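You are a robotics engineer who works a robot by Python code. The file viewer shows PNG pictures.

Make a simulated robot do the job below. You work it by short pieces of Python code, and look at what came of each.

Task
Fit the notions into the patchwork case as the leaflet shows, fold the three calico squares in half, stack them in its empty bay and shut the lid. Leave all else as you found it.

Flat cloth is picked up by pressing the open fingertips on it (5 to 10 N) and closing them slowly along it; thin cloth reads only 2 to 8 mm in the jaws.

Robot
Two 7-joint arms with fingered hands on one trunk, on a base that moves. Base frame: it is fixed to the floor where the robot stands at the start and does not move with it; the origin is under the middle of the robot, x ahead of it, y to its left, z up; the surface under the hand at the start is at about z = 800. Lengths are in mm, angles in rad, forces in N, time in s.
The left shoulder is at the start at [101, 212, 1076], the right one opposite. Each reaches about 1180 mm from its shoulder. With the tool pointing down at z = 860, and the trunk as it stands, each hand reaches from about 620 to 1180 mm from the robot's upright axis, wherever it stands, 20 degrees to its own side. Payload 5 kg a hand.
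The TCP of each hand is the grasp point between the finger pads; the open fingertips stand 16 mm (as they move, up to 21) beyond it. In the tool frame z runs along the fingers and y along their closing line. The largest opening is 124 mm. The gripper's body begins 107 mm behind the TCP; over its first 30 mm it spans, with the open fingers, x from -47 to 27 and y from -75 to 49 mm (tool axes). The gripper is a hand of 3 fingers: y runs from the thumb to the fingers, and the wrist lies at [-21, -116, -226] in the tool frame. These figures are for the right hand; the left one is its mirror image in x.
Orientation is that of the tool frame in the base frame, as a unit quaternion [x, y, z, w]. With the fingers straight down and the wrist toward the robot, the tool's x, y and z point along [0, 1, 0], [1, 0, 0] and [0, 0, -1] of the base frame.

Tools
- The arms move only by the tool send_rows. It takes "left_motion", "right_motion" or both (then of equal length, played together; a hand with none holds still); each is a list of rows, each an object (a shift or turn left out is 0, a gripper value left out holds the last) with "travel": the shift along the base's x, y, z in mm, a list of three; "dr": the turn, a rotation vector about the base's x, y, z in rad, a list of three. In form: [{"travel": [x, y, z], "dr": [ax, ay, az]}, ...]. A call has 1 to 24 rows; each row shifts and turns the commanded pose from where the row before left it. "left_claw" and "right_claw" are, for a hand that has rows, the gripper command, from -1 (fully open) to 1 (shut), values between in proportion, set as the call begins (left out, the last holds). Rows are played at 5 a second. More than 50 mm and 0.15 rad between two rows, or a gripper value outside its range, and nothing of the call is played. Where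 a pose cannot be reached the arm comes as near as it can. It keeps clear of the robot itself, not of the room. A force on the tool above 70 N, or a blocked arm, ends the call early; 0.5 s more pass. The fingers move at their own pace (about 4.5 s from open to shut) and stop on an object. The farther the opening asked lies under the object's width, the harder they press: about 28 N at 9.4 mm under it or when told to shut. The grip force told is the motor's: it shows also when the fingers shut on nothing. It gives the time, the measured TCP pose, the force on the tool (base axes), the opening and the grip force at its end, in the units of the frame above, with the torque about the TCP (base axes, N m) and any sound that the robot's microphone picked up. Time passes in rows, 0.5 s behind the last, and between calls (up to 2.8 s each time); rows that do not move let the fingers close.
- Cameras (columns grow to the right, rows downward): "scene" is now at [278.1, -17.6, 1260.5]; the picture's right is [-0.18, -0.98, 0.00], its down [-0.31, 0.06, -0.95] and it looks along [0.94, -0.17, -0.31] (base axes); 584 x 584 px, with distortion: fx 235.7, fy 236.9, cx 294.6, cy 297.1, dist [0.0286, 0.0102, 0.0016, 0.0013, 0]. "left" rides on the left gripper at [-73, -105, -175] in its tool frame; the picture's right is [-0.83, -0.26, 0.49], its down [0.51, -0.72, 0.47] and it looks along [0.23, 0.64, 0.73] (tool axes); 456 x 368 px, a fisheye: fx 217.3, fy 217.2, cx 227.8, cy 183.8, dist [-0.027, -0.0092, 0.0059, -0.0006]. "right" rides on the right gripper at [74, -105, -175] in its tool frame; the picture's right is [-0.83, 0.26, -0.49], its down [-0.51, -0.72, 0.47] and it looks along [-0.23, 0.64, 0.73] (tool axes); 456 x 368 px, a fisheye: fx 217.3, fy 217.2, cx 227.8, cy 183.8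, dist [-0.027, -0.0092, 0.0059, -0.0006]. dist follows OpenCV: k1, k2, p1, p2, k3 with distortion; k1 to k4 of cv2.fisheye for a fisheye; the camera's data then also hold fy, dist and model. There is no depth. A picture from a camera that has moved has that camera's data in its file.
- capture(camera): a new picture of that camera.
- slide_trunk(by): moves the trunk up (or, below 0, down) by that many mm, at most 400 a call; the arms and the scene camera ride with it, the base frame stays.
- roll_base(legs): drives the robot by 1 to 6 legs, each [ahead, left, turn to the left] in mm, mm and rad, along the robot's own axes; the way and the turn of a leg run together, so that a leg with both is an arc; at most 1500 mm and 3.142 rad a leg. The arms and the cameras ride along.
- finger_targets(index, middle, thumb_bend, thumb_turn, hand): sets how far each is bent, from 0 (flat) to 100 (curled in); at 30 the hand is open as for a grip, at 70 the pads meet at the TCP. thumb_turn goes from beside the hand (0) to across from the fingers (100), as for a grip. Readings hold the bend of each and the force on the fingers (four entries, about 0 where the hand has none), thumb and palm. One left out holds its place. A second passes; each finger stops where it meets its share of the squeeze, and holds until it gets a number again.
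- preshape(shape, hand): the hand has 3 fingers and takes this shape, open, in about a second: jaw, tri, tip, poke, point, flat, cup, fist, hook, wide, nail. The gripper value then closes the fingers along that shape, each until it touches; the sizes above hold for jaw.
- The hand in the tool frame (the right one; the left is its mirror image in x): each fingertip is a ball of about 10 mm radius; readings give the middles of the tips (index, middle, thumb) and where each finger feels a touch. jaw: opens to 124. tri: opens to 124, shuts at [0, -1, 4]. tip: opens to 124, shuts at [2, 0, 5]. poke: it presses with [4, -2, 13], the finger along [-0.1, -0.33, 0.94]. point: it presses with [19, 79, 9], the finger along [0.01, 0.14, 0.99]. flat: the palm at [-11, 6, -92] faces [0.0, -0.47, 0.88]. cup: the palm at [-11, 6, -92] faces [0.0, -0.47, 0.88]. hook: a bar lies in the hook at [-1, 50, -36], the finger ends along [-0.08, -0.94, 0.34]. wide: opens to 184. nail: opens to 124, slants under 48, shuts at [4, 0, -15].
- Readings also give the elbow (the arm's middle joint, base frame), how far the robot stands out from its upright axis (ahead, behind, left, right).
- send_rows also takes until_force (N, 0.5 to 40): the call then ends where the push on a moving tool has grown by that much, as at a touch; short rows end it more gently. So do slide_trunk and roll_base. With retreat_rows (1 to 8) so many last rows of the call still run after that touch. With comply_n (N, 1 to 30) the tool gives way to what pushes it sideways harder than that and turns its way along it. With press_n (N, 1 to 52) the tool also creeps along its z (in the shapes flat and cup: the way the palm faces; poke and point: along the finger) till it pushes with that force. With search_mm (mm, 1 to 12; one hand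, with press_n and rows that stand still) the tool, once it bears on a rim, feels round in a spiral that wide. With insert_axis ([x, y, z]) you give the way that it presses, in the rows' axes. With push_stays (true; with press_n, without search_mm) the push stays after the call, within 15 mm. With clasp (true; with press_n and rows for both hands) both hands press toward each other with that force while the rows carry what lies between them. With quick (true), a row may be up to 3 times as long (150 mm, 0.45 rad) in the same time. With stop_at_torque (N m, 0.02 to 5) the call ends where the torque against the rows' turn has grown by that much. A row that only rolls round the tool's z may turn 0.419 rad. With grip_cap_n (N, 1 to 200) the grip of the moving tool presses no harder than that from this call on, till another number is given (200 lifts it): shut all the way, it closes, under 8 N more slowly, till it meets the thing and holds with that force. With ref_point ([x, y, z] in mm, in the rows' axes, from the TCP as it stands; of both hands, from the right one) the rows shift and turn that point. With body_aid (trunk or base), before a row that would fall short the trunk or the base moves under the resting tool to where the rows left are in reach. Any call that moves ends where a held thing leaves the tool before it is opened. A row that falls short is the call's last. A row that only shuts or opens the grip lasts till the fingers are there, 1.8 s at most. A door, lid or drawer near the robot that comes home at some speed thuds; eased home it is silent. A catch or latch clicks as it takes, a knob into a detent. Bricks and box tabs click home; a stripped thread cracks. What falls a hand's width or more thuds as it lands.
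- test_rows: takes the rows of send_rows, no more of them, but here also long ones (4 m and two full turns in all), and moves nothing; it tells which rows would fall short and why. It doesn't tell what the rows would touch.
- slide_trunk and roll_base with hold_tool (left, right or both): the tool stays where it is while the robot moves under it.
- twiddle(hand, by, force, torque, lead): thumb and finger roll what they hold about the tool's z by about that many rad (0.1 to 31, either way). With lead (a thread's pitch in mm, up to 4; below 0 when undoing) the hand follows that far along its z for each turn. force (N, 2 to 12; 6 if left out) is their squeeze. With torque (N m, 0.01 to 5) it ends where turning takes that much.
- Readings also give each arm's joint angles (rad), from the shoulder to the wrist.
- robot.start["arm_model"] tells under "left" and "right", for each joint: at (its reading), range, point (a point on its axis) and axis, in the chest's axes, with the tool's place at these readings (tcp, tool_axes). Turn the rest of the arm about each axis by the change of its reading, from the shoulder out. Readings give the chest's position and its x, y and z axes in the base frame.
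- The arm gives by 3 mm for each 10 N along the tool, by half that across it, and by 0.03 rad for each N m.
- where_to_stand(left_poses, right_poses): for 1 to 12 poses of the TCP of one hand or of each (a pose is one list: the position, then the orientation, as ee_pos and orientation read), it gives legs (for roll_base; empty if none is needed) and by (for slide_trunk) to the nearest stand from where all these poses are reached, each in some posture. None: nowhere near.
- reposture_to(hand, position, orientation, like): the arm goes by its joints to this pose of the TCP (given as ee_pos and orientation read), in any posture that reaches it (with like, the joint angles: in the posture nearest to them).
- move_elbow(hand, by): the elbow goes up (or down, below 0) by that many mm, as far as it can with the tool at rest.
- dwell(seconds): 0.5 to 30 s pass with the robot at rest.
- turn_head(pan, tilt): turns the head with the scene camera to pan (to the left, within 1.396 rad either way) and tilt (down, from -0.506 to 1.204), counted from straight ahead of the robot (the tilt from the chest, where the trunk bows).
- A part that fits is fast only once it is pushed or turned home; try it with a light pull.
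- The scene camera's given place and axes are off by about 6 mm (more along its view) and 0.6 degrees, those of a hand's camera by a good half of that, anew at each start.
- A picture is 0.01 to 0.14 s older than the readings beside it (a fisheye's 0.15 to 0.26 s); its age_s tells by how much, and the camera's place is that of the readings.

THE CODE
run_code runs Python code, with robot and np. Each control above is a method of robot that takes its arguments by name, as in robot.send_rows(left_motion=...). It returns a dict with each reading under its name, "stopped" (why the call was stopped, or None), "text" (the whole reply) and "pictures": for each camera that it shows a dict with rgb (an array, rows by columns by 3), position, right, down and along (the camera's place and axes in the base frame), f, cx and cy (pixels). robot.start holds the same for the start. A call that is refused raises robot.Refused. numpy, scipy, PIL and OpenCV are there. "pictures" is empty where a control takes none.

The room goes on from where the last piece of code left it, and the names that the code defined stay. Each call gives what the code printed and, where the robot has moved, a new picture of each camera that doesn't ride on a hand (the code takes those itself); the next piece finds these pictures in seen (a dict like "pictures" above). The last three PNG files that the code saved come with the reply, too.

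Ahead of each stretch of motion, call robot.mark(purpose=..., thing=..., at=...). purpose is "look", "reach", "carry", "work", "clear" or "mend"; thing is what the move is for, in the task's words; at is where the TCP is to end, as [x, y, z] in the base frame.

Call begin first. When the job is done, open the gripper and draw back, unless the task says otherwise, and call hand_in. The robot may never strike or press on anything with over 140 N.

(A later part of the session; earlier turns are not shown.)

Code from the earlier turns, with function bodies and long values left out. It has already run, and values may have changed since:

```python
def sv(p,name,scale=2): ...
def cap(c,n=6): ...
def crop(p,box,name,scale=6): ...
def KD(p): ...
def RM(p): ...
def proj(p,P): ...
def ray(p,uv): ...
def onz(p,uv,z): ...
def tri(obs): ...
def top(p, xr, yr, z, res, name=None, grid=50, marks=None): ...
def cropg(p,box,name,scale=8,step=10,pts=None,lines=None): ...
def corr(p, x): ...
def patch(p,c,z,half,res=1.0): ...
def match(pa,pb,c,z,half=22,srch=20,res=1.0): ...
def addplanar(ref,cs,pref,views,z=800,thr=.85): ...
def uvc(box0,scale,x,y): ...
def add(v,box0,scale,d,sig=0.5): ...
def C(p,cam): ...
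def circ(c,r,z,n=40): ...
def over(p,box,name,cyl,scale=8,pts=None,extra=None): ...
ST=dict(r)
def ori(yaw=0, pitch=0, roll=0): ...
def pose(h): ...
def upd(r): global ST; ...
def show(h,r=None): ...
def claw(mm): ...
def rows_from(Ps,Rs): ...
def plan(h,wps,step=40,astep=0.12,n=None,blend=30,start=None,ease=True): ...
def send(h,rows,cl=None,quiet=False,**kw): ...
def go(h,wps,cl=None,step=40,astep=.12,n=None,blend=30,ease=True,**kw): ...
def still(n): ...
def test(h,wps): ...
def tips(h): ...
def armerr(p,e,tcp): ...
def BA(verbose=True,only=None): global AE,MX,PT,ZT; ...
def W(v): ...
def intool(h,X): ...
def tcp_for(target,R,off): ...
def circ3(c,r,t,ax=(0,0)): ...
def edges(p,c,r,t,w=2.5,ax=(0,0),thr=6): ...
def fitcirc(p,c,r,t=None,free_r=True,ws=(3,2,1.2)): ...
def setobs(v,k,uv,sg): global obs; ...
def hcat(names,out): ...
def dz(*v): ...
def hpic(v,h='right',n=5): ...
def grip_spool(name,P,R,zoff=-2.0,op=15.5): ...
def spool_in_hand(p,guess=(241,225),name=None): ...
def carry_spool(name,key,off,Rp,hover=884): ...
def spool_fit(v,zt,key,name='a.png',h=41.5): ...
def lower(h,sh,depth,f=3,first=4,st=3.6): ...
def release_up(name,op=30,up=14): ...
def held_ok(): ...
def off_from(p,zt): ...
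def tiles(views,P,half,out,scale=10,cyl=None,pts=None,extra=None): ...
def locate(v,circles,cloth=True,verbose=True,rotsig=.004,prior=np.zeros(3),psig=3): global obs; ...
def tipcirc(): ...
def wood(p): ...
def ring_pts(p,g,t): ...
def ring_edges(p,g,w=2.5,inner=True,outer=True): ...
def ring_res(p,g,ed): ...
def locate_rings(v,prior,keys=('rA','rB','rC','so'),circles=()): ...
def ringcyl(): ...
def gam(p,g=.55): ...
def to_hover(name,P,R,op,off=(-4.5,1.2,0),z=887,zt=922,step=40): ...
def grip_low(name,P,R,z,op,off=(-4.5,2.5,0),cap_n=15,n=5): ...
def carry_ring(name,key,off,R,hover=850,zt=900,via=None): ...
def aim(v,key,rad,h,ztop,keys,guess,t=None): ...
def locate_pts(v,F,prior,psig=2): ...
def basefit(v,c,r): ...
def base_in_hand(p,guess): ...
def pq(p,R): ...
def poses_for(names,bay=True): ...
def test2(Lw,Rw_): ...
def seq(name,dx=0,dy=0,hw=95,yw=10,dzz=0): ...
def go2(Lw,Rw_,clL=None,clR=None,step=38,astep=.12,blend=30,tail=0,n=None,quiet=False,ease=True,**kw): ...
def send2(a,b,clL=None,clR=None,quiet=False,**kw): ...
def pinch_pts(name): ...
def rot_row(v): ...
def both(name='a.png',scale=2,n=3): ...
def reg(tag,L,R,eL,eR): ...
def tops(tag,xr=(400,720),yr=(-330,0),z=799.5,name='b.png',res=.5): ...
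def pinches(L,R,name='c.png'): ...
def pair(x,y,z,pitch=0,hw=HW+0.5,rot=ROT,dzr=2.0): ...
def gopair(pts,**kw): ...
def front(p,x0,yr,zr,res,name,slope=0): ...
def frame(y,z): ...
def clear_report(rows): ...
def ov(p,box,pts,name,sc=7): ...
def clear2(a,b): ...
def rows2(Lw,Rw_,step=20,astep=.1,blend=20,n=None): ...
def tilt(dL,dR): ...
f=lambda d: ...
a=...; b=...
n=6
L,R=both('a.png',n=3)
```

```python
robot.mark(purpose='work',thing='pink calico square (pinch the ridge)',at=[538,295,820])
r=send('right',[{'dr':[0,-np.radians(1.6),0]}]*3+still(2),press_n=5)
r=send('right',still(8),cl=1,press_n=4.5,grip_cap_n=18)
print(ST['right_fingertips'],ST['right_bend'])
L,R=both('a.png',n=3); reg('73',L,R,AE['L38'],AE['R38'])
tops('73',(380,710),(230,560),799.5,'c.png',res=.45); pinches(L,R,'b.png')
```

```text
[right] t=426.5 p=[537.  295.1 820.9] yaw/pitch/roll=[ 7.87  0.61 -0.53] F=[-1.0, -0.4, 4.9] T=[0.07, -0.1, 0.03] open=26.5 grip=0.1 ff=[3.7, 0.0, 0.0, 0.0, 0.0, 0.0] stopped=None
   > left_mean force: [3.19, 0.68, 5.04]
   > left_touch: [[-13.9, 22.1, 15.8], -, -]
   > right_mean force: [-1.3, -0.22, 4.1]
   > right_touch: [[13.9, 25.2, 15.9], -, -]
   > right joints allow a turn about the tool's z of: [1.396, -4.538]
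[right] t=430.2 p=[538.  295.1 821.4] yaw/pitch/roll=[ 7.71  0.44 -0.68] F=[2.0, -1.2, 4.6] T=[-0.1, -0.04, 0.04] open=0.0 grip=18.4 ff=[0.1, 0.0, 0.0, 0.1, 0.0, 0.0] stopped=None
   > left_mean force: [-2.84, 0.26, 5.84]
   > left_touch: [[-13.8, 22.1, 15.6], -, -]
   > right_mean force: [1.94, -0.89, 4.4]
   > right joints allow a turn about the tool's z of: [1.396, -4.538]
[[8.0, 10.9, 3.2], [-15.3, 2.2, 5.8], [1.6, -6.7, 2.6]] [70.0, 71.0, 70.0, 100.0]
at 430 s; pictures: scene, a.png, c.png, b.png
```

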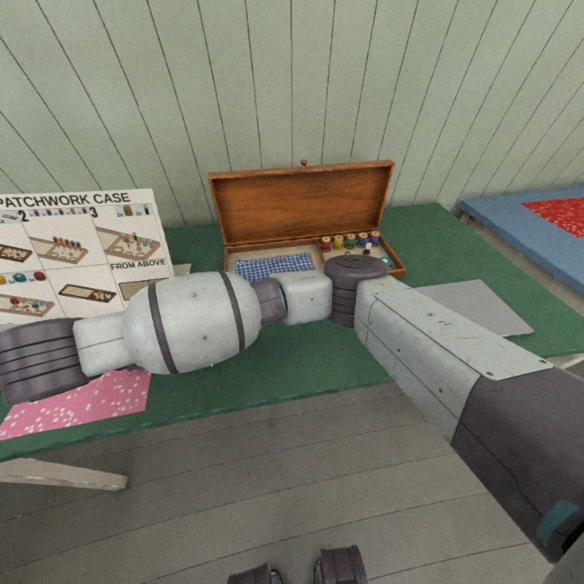

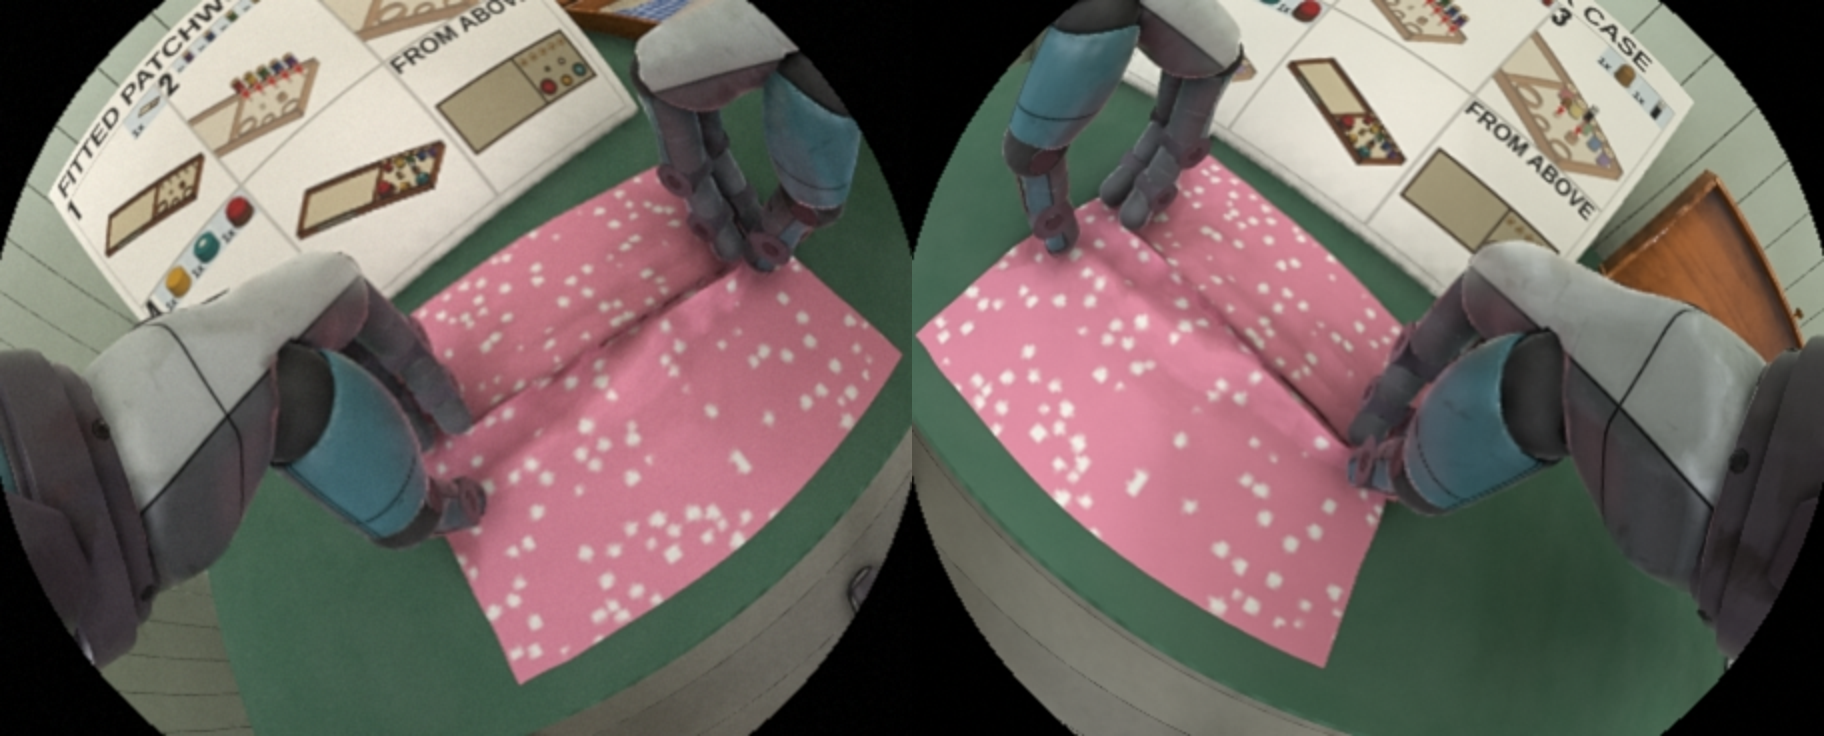

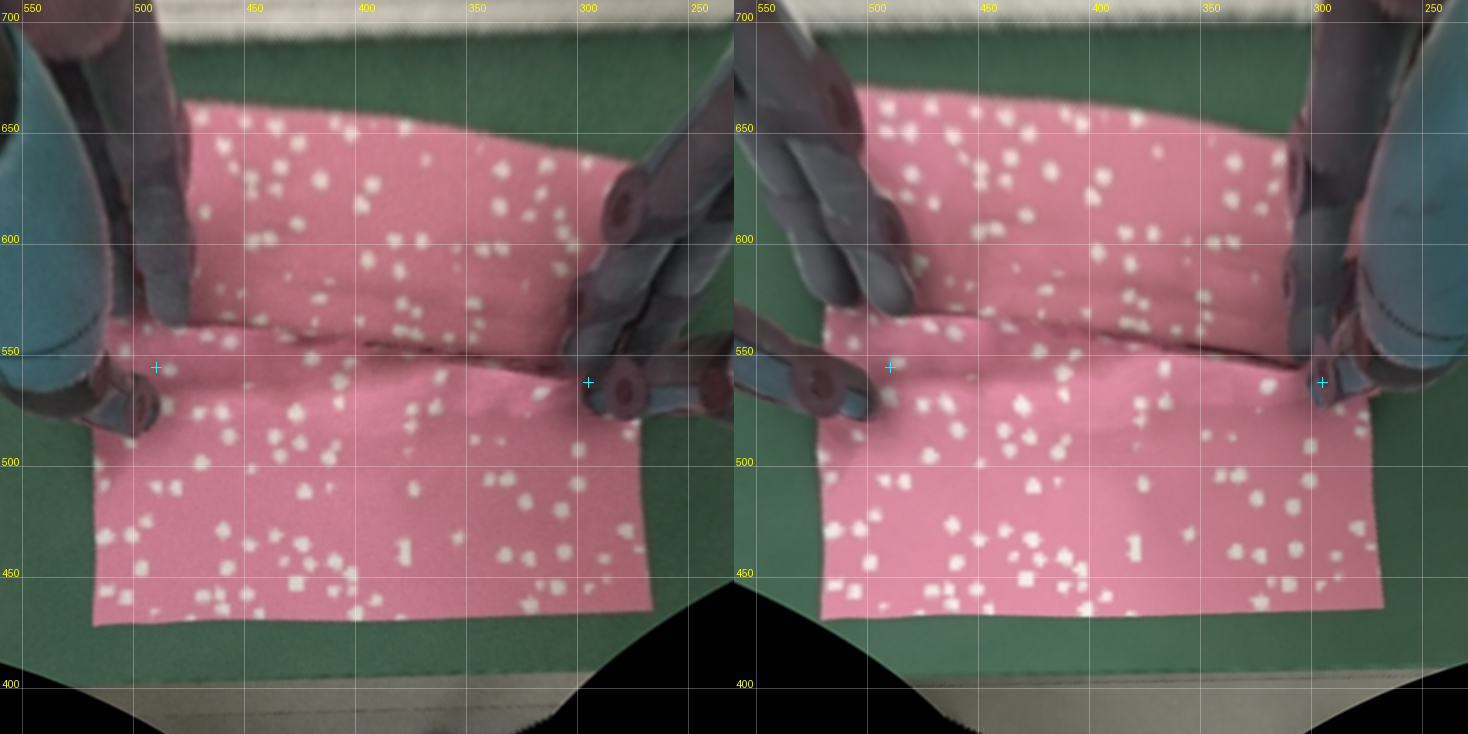

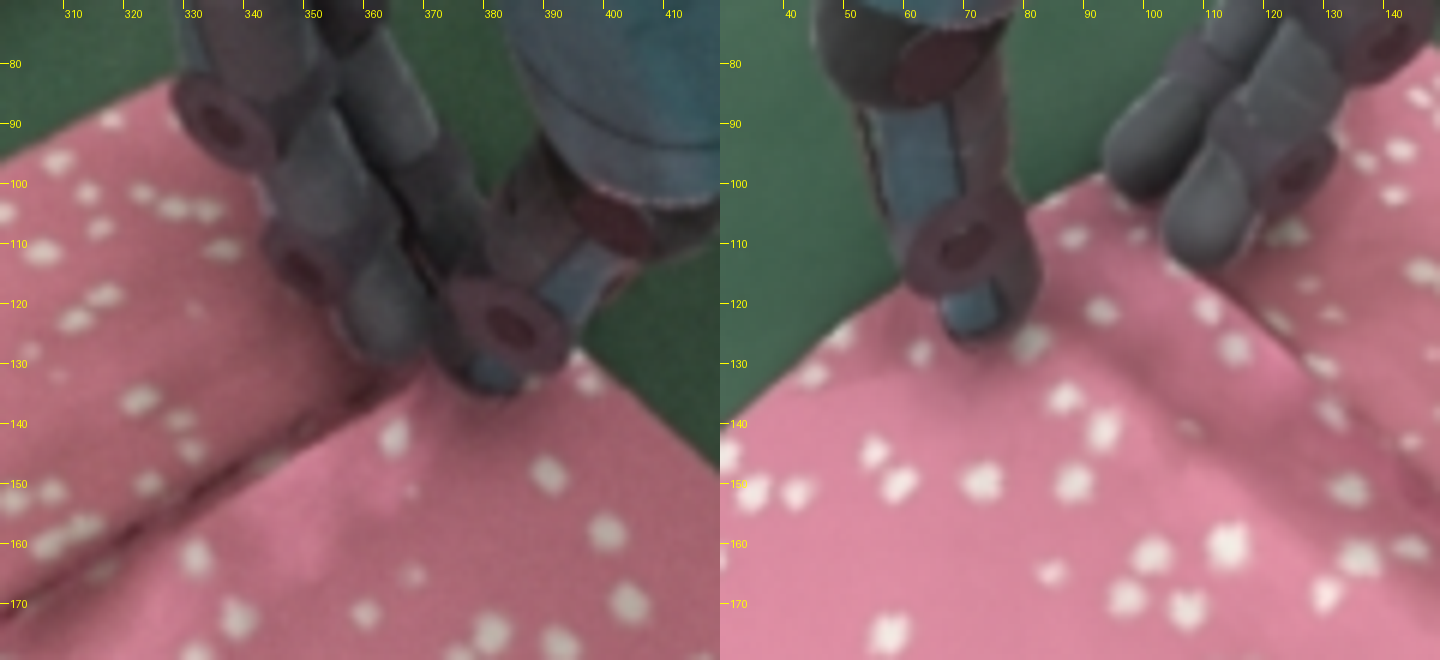

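```python
r=send('right',[{'travel':[0,0,6]}]*4+[{'travel':[0,0,3]}]+still(2))
print(ST['right_fingertips'],ST['right_bend'])
L,R=both('a.png',n=3); reg('74',L,R,AE['L38'],AE['R38'])
tops('74',(380,710),(230,560),799.5,'c.png',res=.45); pinches(L,R,'b.png')
```

```text
[right] t=432.6 p=[537.3 295.4 846. ] yaw/pitch/roll=[ 7.87  0.37 -0.59] F=[-0.1, -0.1, 0.0] T=[0.01, -0.02, 0.01] open=0.0 grip=17.9 ff=[0.0, 0.0, 0.0, 0.1, 0.1, 0.0] stopped=None
   > left_mean force: [-3.27, 0.23, 6.75]
   > left_touch: [[-14.1, 22.7, 17.3], -, -]
   > right_mean force: [-0.08, -0.14, -0.07]
   > right joints allow a turn about the tool's z of: [1.222, -4.538]
[[8.0, 10.9, 3.2], [-14.6, 2.1, 5.5], [1.6, -6.7, 2.6]] [70.0, 71.0, 70.0, 100.0]
at 433 s; pictures: scene, a.png, c.png, b.png
```

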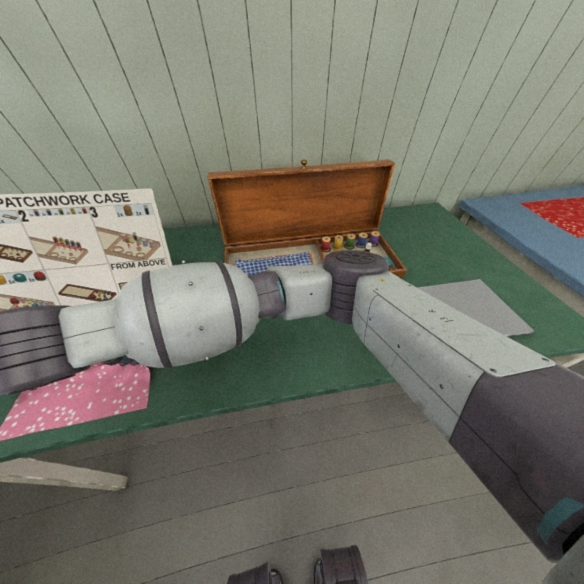

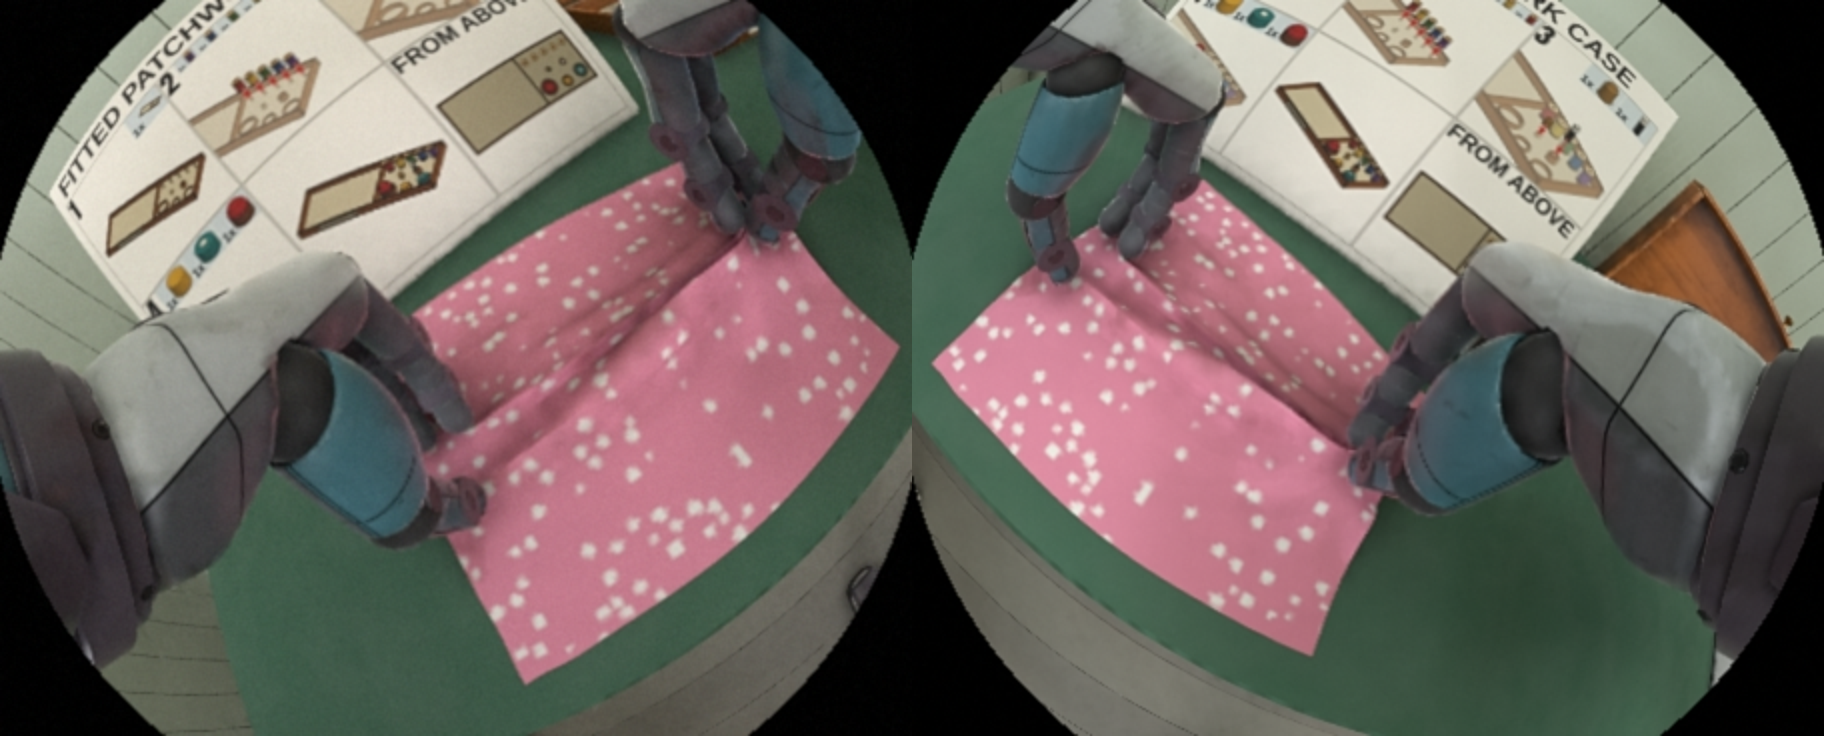

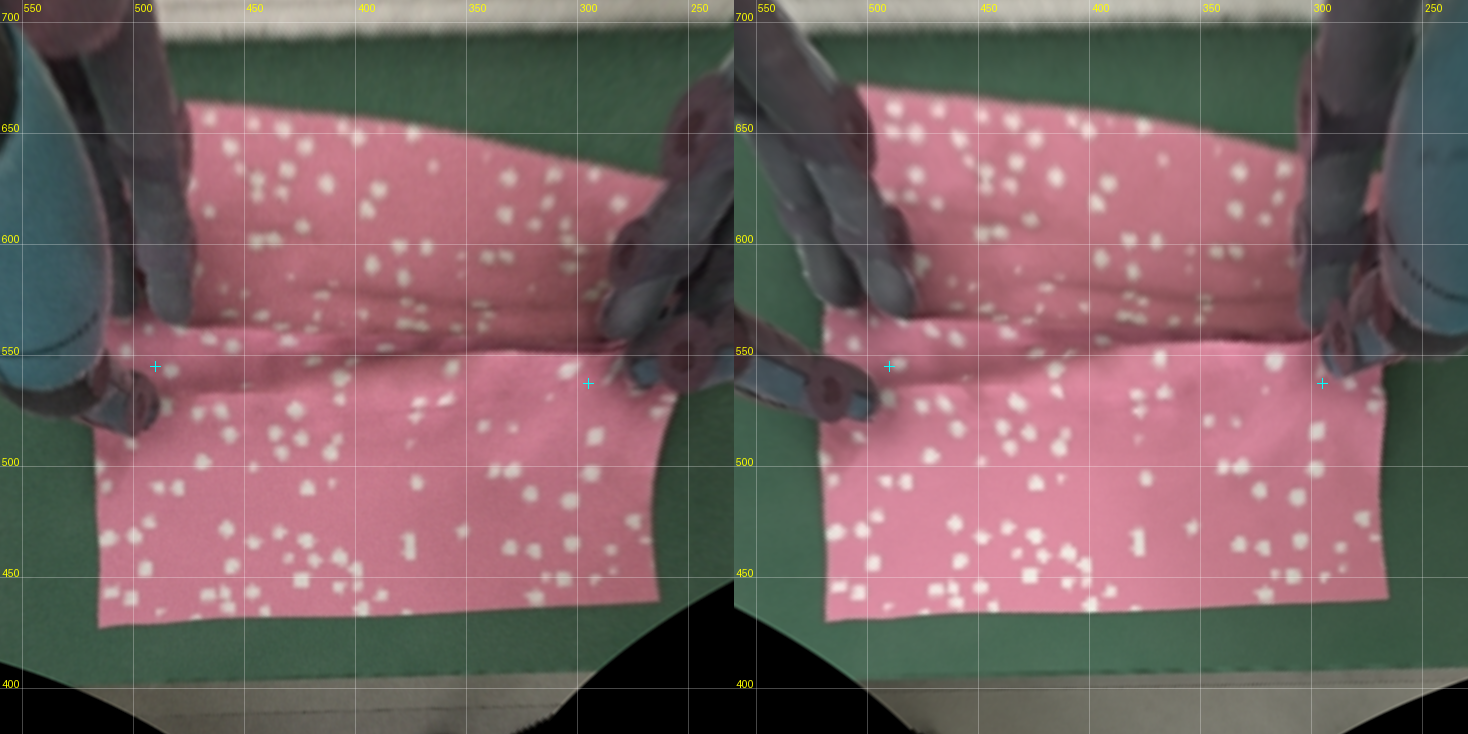

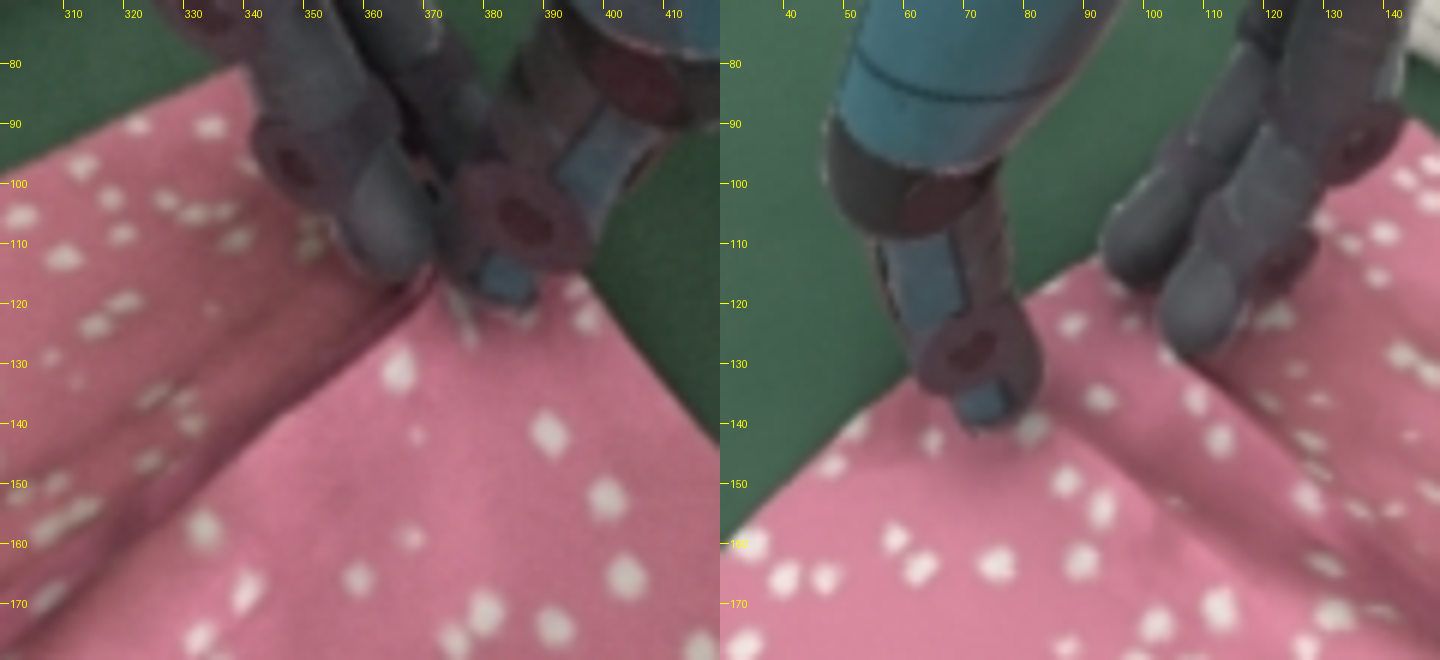

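```python
robot.mark(purpose='work',thing='pink calico square (push up the ridge at the left)',at=[545,489,818])
r=send('left',[{'travel':[0,0,9]}],quiet=True)
r=go('left',[((560,489,825),ori(-14,-4))],n=4,quiet=True)
r=go('left',[((560,489,820.5),ori(-14,-4))],n=1,quiet=True)
r=send('left',still(4),press_n=5.5,quiet=True)
r=send('left',[{'travel':[-3.3,0,0]}]*5+still(1),press_n=5.5)
print(tips('left').round(1),ST['right_grip_force'])
L,R=both('a.png',n=3); reg('75',L,R,AE['L38'],AE['R38'])
tops('75',(380,710),(230,560),799.5,'c.png',res=.45); pinches(L,R,'b.png')
```

```text
[left] t=437.9 p=[543.3 489.1 817.5] yaw/pitch/roll=[-14.21  -3.78   0.18] F=[1.5, -0.3, 3.6] T=[-0.08, -0.14, -0.04] open=27.0 grip=0.1 ff=[0.7, 0.0, 0.0, 0.0, 0.0, 0.1] stopped=None
   > left_touch: [[-12.8, 20.3, 15.6], -, -]
   > left joints allow a turn about the tool's z of: [3.316, -2.443]
[[560.2 476.4 812.7]
 [569.5 498.5 810.9]
 [520.  495.4 816.2]] 17.2
at 438 s; pictures: scene, a.png, c.png, b.png
```

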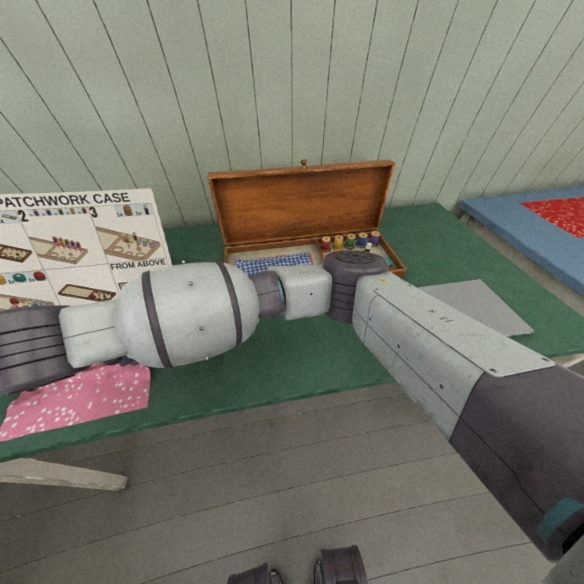

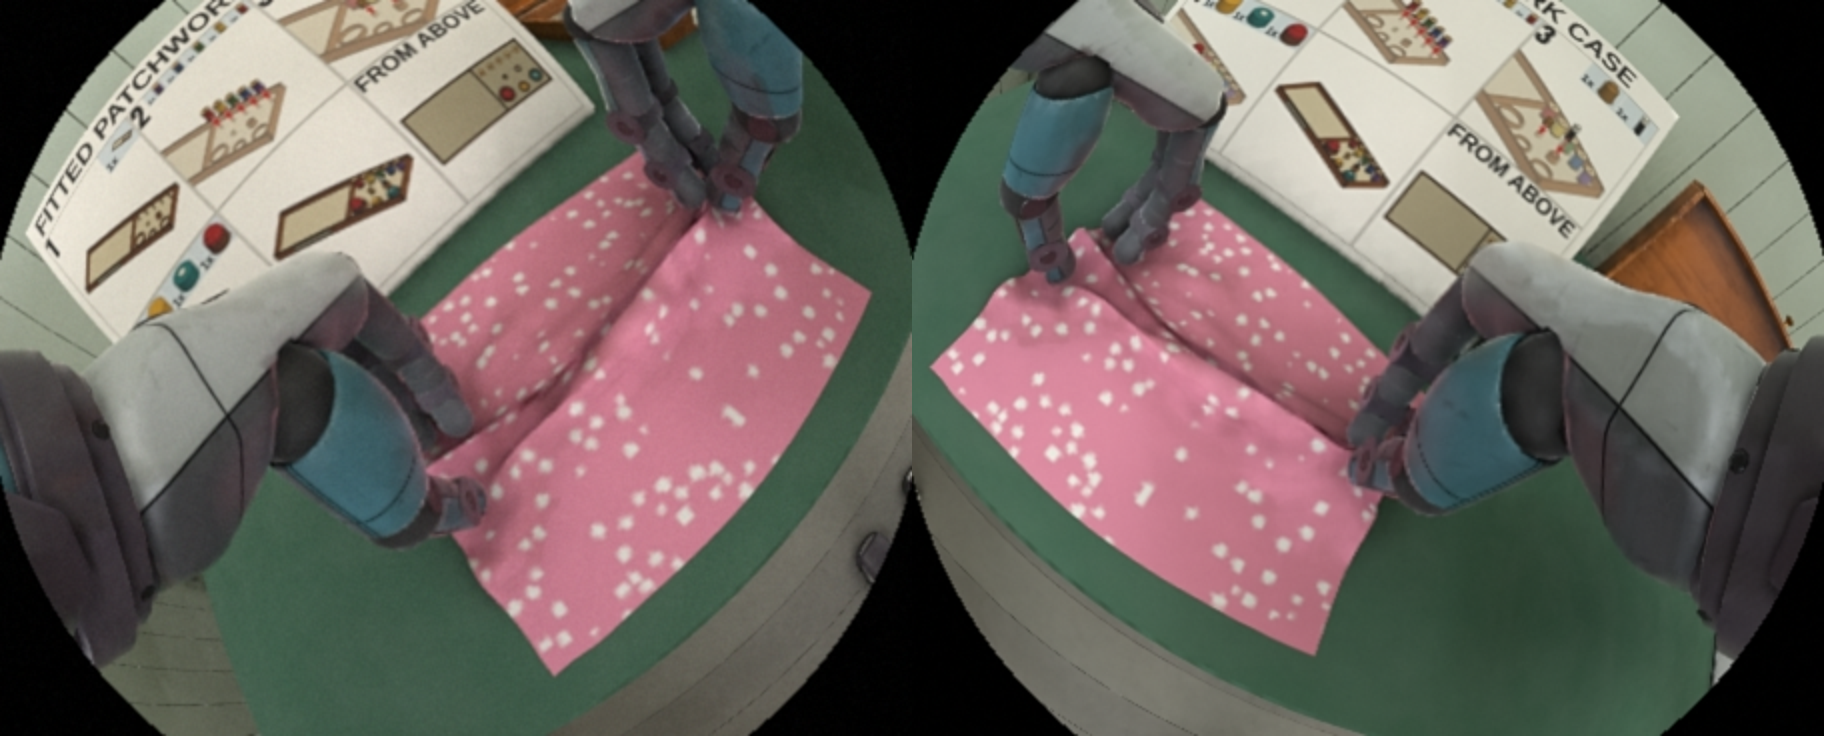

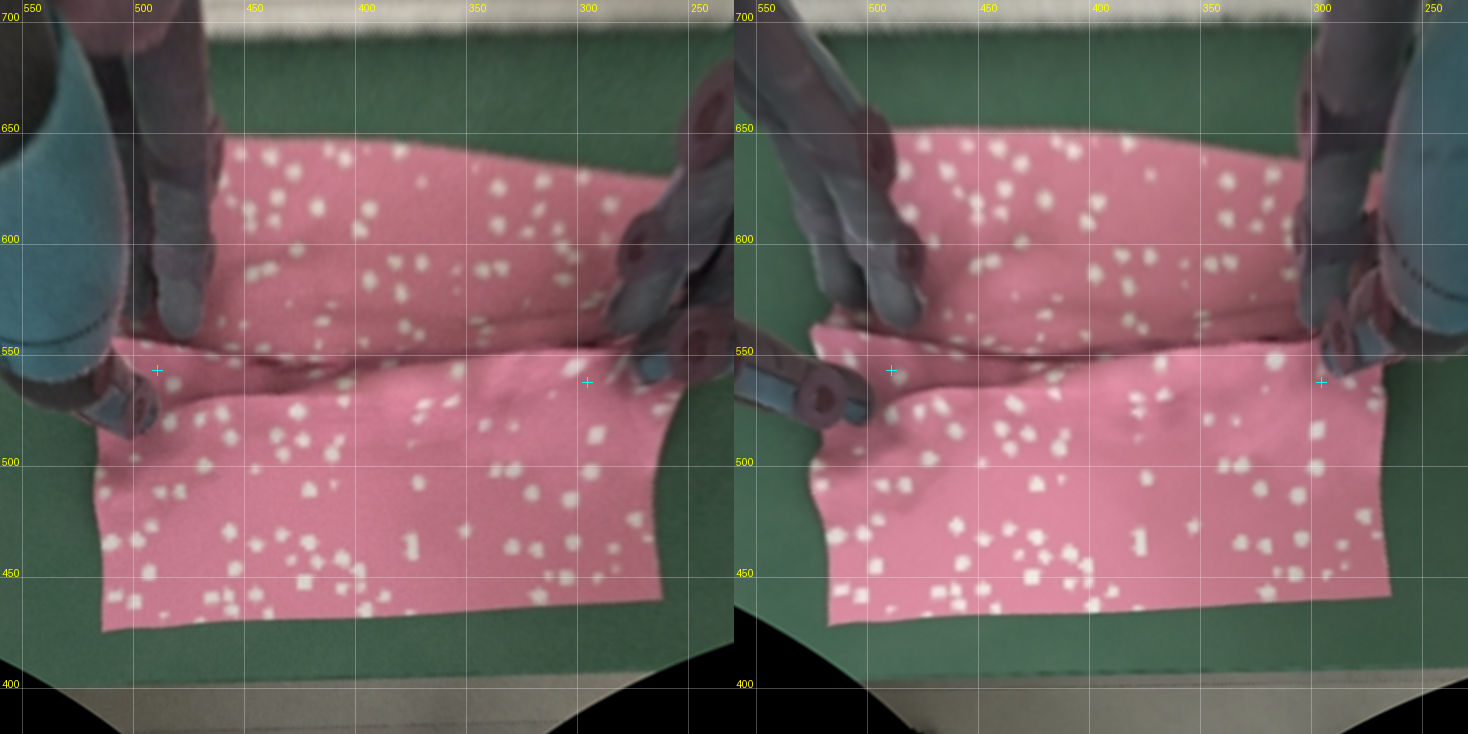

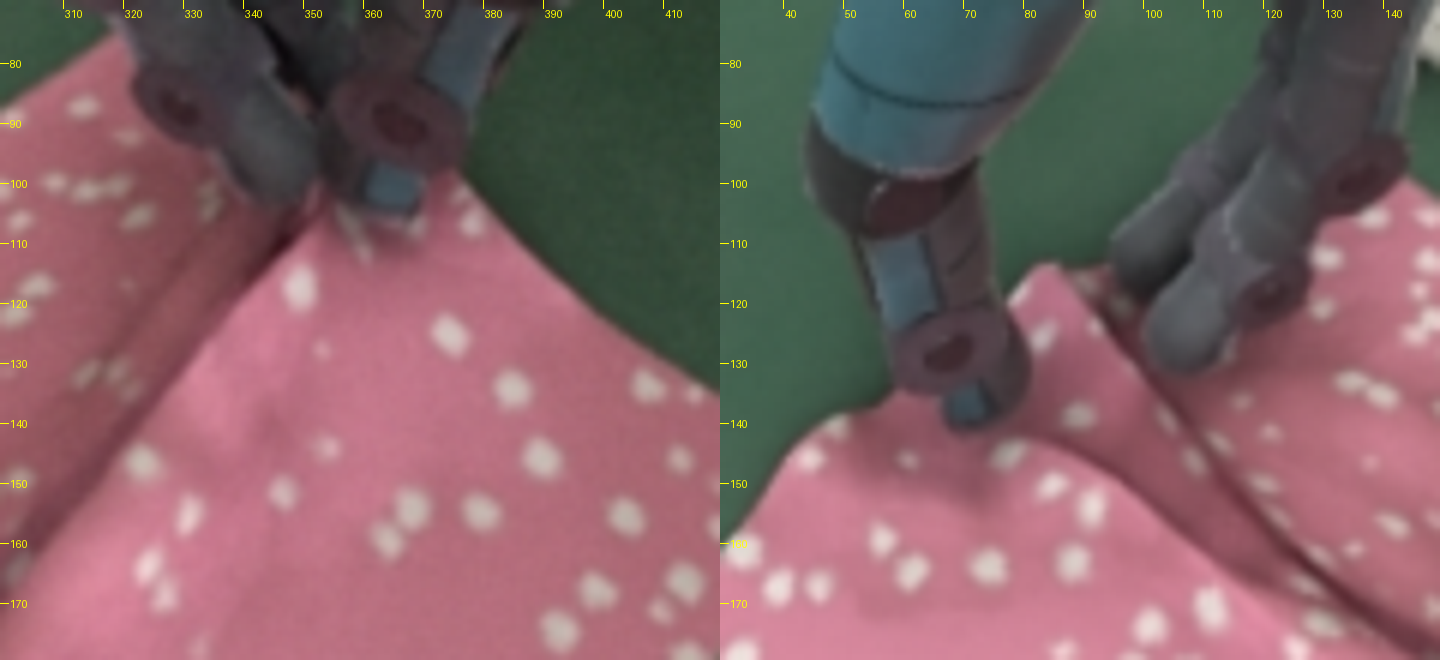

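```python
robot.mark(purpose='work',thing='pink calico square (pinch the ridge)',at=[543,489,817])
r=send('left',[{'dr':[-np.radians(1.55)*np.sin(np.radians(14))*1,-np.radians(1.55)*np.cos(np.radians(14)),0]}]*3+still(2),press_n=5)
r=send('left',still(8),cl=1,press_n=4.5,grip_cap_n=18)
print(ST['left_fingertips'],ST['left_bend'])
if r['stopped']: r=send('left',still(3))
L,R=both('a.png',n=2); reg('76',L,R,AE['L38'],AE['R38'])
r=send('left',[{'travel':[0,0,6]}]*4+[{'travel':[0,-0.5,5]}]+still(2))
print(ST['left_fingertips'],ST['left_bend'],ST['right_grip_force'])
L,R=both('a.png',n=3); reg('77',L,R,AE['L38'],AE['R38'])
tops('77',(380,710),(230,560),799.5,'c.png',res=.45); pinches(L,R,'b.png')
```

```text
[left] t=439.2 p=[542.1 489.  816.7] yaw/pitch/roll=[-13.97   0.39   0.13] F=[-2.0, 1.9, 6.4] T=[-0.11, 0.07, -0.03] open=26.0 grip=0.0 ff=[2.9, 0.0, 0.0, 0.0, 2.5, 0.0] stopped=None
   > left_mean force: [-1.33, 1.63, 4.97]
   > left_touch: [[-14.2, 23.5, 16.2], -, [-5.4, -29.0, 15.7]]
   > right_mean force: [-0.15, -0.15, -0.02]
   > left joints allow a turn about the tool's z of: [0.0, -2.443]
[left] t=442.5 p=[541.9 488.6 816.8] yaw/pitch/roll=[-13.9    0.64   0.08] F=[-2.3, -0.7, 4.1] T=[-0.15, 0.01, -0.03] open=0.0 grip=17.9 ff=[0.1, 0.0, 0.1, 0.0, 0.0, 0.0] stopped=None
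   > left_mean force: [-2.24, -0.44, 3.7]
   > right_mean force: [-0.13, 0.08, 0.05]
   > left joints allow a turn about the tool's z of: [0.0, -2.443]
[[-7.4, 1.7, 4.1], [15.9, 1.3, 4.5], [0.7, -10.0, 4.1]] [71.0, 72.0, 70.0, 100.0]
[left] t=444.1 p=[542.2 488.4 844. ] yaw/pitch/roll=[-13.9    0.71   0.17] F=[-0.1, 0.0, -0.4] T=[-0.03, -0.05, 0.0] open=0.0 grip=18.1 ff=[0.0, 0.1, 0.0, 0.0, 0.1, 0.1] stopped=None
   > left_mean force: [-0.11, -0.09, -0.36]
   > right_mean force: [-0.16, -0.16, 0.17]
   > left joints allow a turn about the tool's z of: [3.316, -2.443]
[[-7.5, 2.7, 5.4], [16.2, 1.9, 4.2], [0.8, -9.1, 4.2]] [71.0, 72.0, 70.0, 100.0] 17.4
at 445 s; pictures: scene, a.png, c.png, b.png
```

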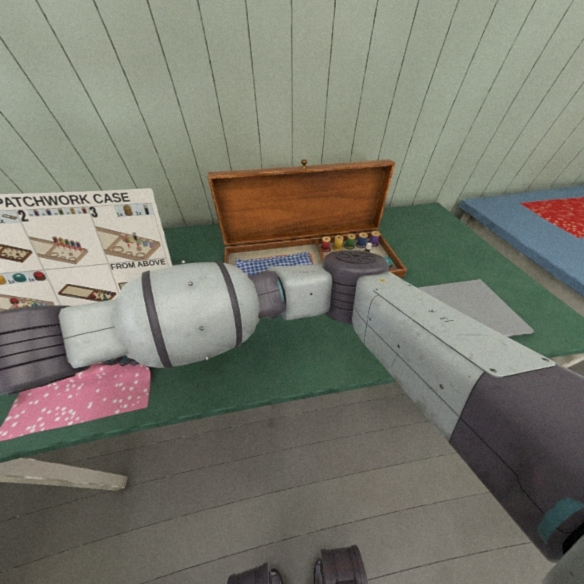

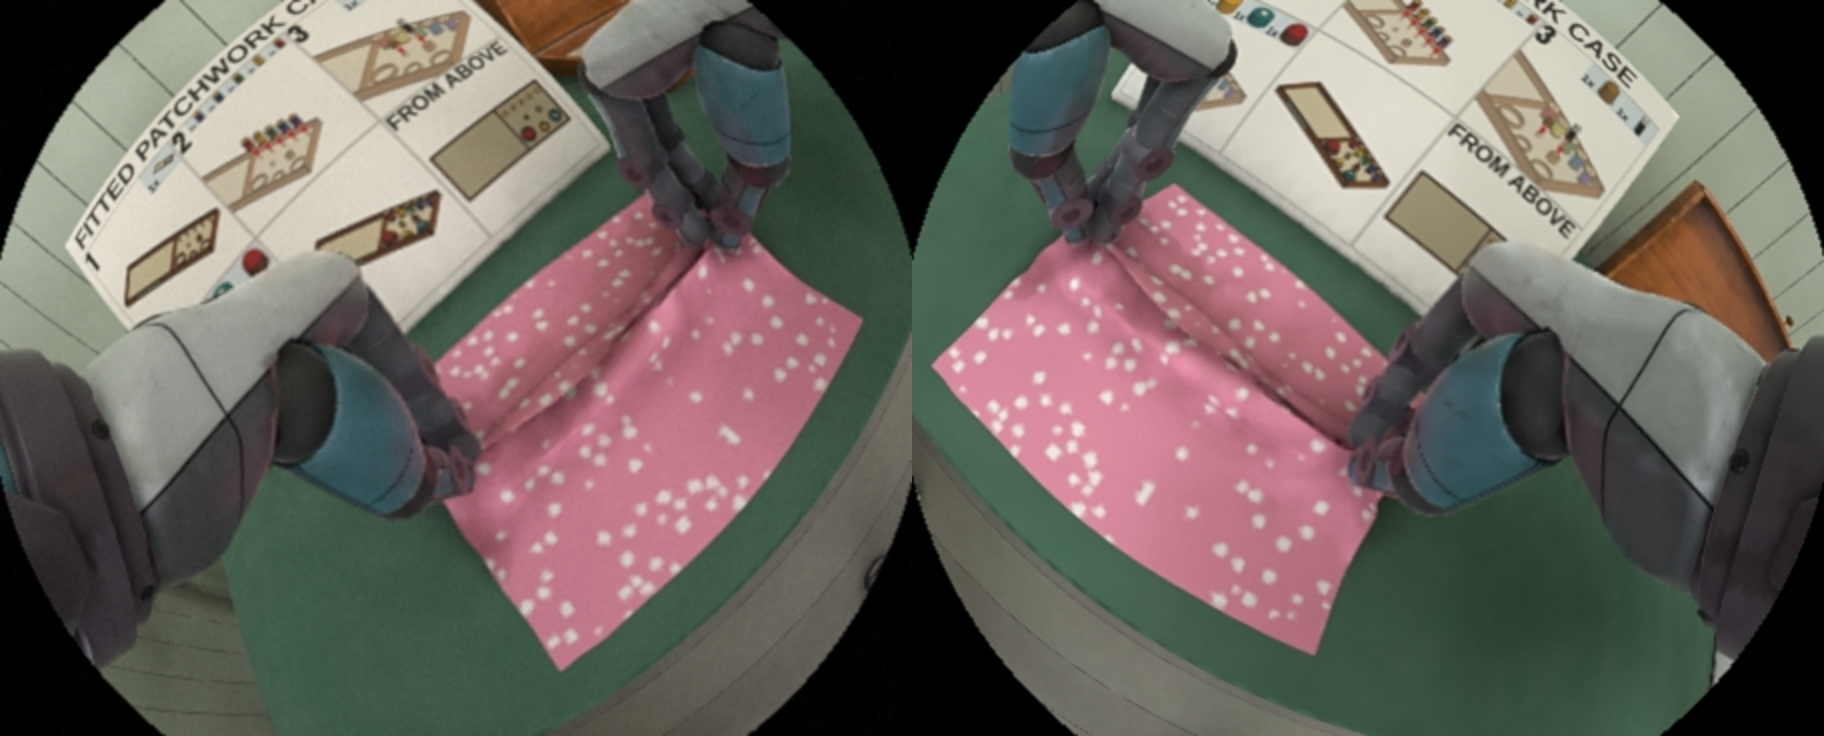

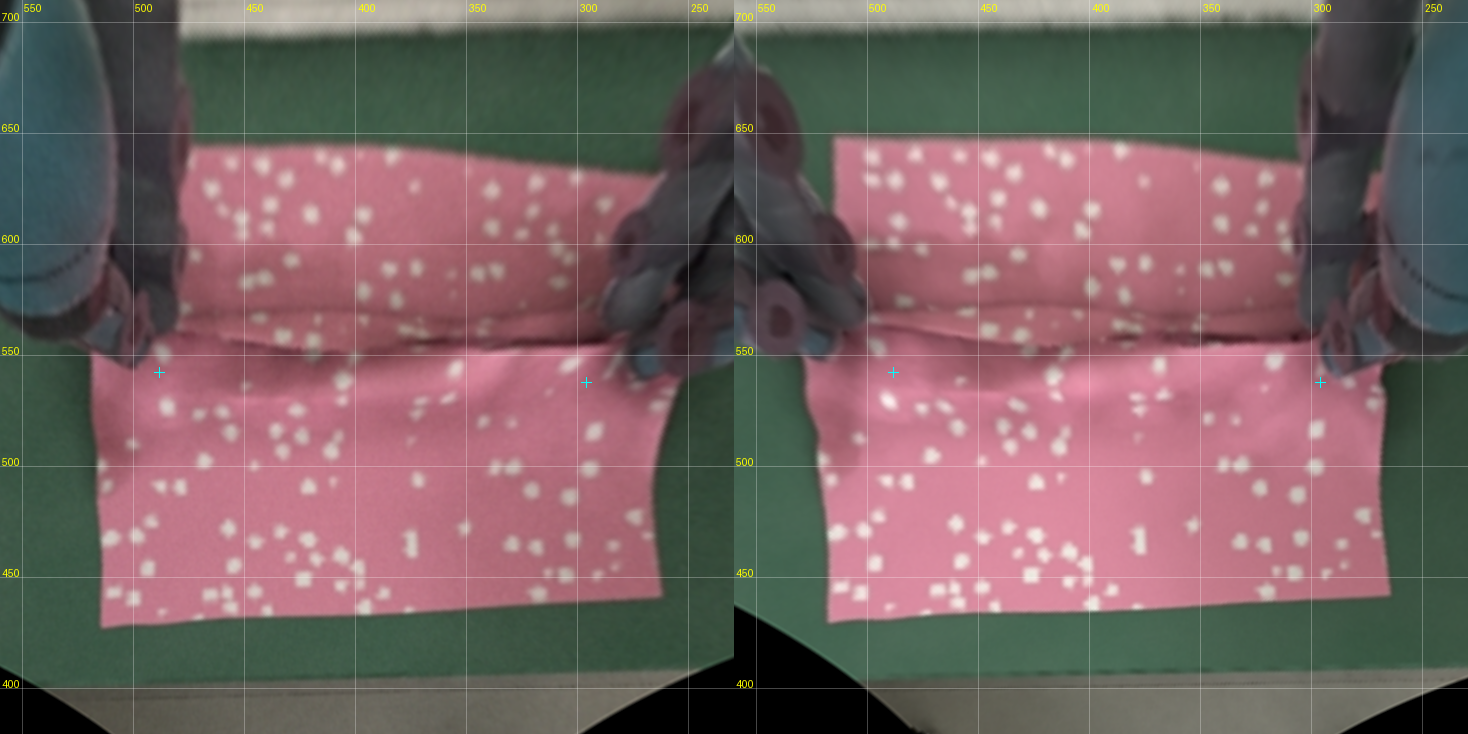

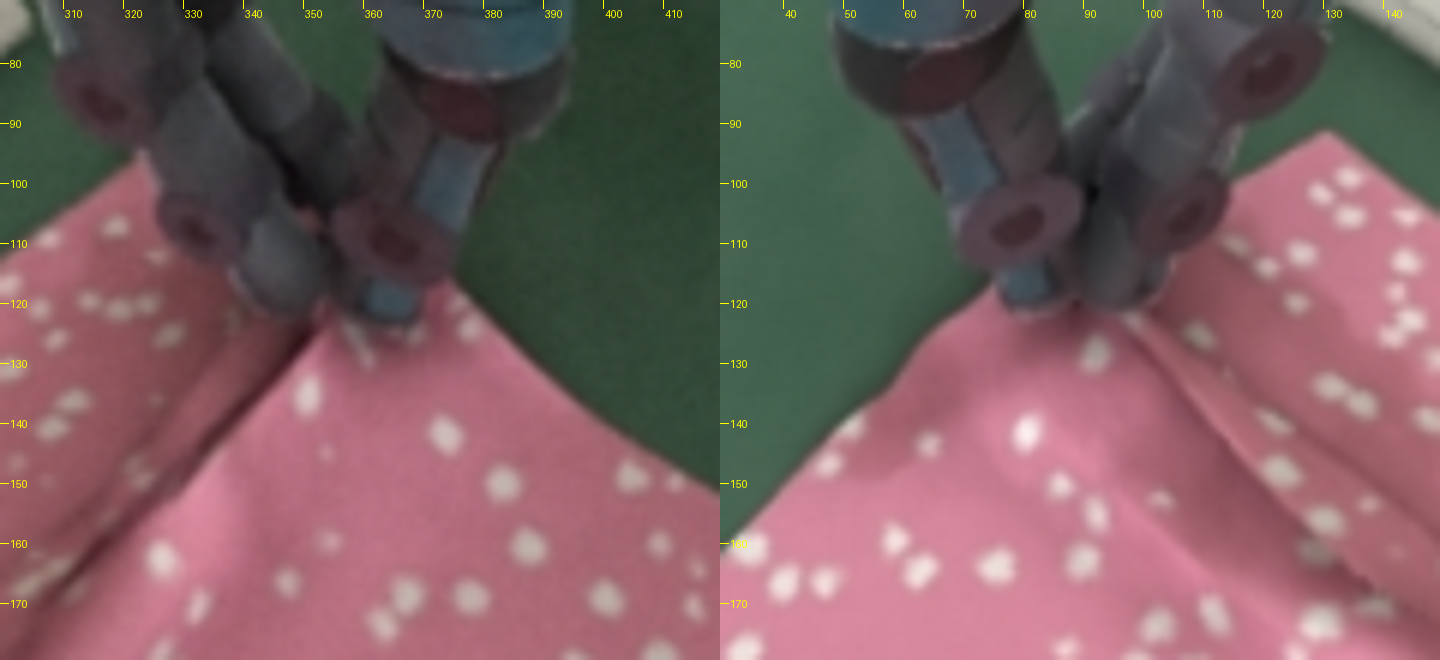

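```python
robot.mark(purpose='work',thing='pink calico square (fold by lifting its middle line)',at=[545,480,968])
Lw=[((543,487.5,900),ori(-14,0.7)),((547,480,966),ori(-14,1))]
Rw=[((538.5,296.5,902),ori(8,0.4)),((542.5,289,968),ori(8,1))]
r=go2(Lw,Rw,step=16,tail=3)
print(ST['left_fingertips'],ST['right_fingertips'])
L,R=both('a.png',n=5); reg('78',L,R,AE['L38'],AE['R38'])
front(W('L78'),545,(230,540),(800,990),.35,'/tmp/a.bmp',0); front(W('R78'),545,(230,540),(800,990),.35,'/tmp/b.bmp',0); hcat(['/tmp/a.bmp','/tmp/b.bmp'],'b.png')
```

```text
[left] t=448.3 p=[547.1 480.3 965.4] yaw/pitch/roll=[-13.97   0.68  -0.24] F=[-0.1, 0.2, -0.4] T=[-0.07, -0.04, -0.01] open=0.0 grip=18.0 ff=[0.0, 0.1, 0.1, 0.0, 0.1, 0.0] stopped=None
[right] t=448.3 p=[543.  288.5 967.7] yaw/pitch/roll=[ 7.79  1.28 -0.25] F=[-0.2, -0.1, -0.2] T=[0.0, -0.04, 0.01] open=0.0 grip=18.2 ff=[0.0, 0.0, 0.0, 0.1, 0.1, 0.0] stopped=None
   > left_mean force: [-0.24, 0.26, -0.25]
   > right_mean force: [-0.22, -0.18, -0.17]
   > left joints allow a turn about the tool's z of: [3.316, -1.571]
   > right joints allow a turn about the tool's z of: [1.396, -4.538]
elbows [25.1, 681.0, 1251.1] [562.1, -170.0, 1182.1]
[[-7.5, 2.7, 5.4], [16.2, 1.9, 4.2], [0.8, -9.1, 4.2]] [[8.0, 10.9, 3.2], [-14.6, 2.1, 5.5], [1.6, -6.7, 2.6]]
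at 449 s; pictures: scene, a.png, b.png
```

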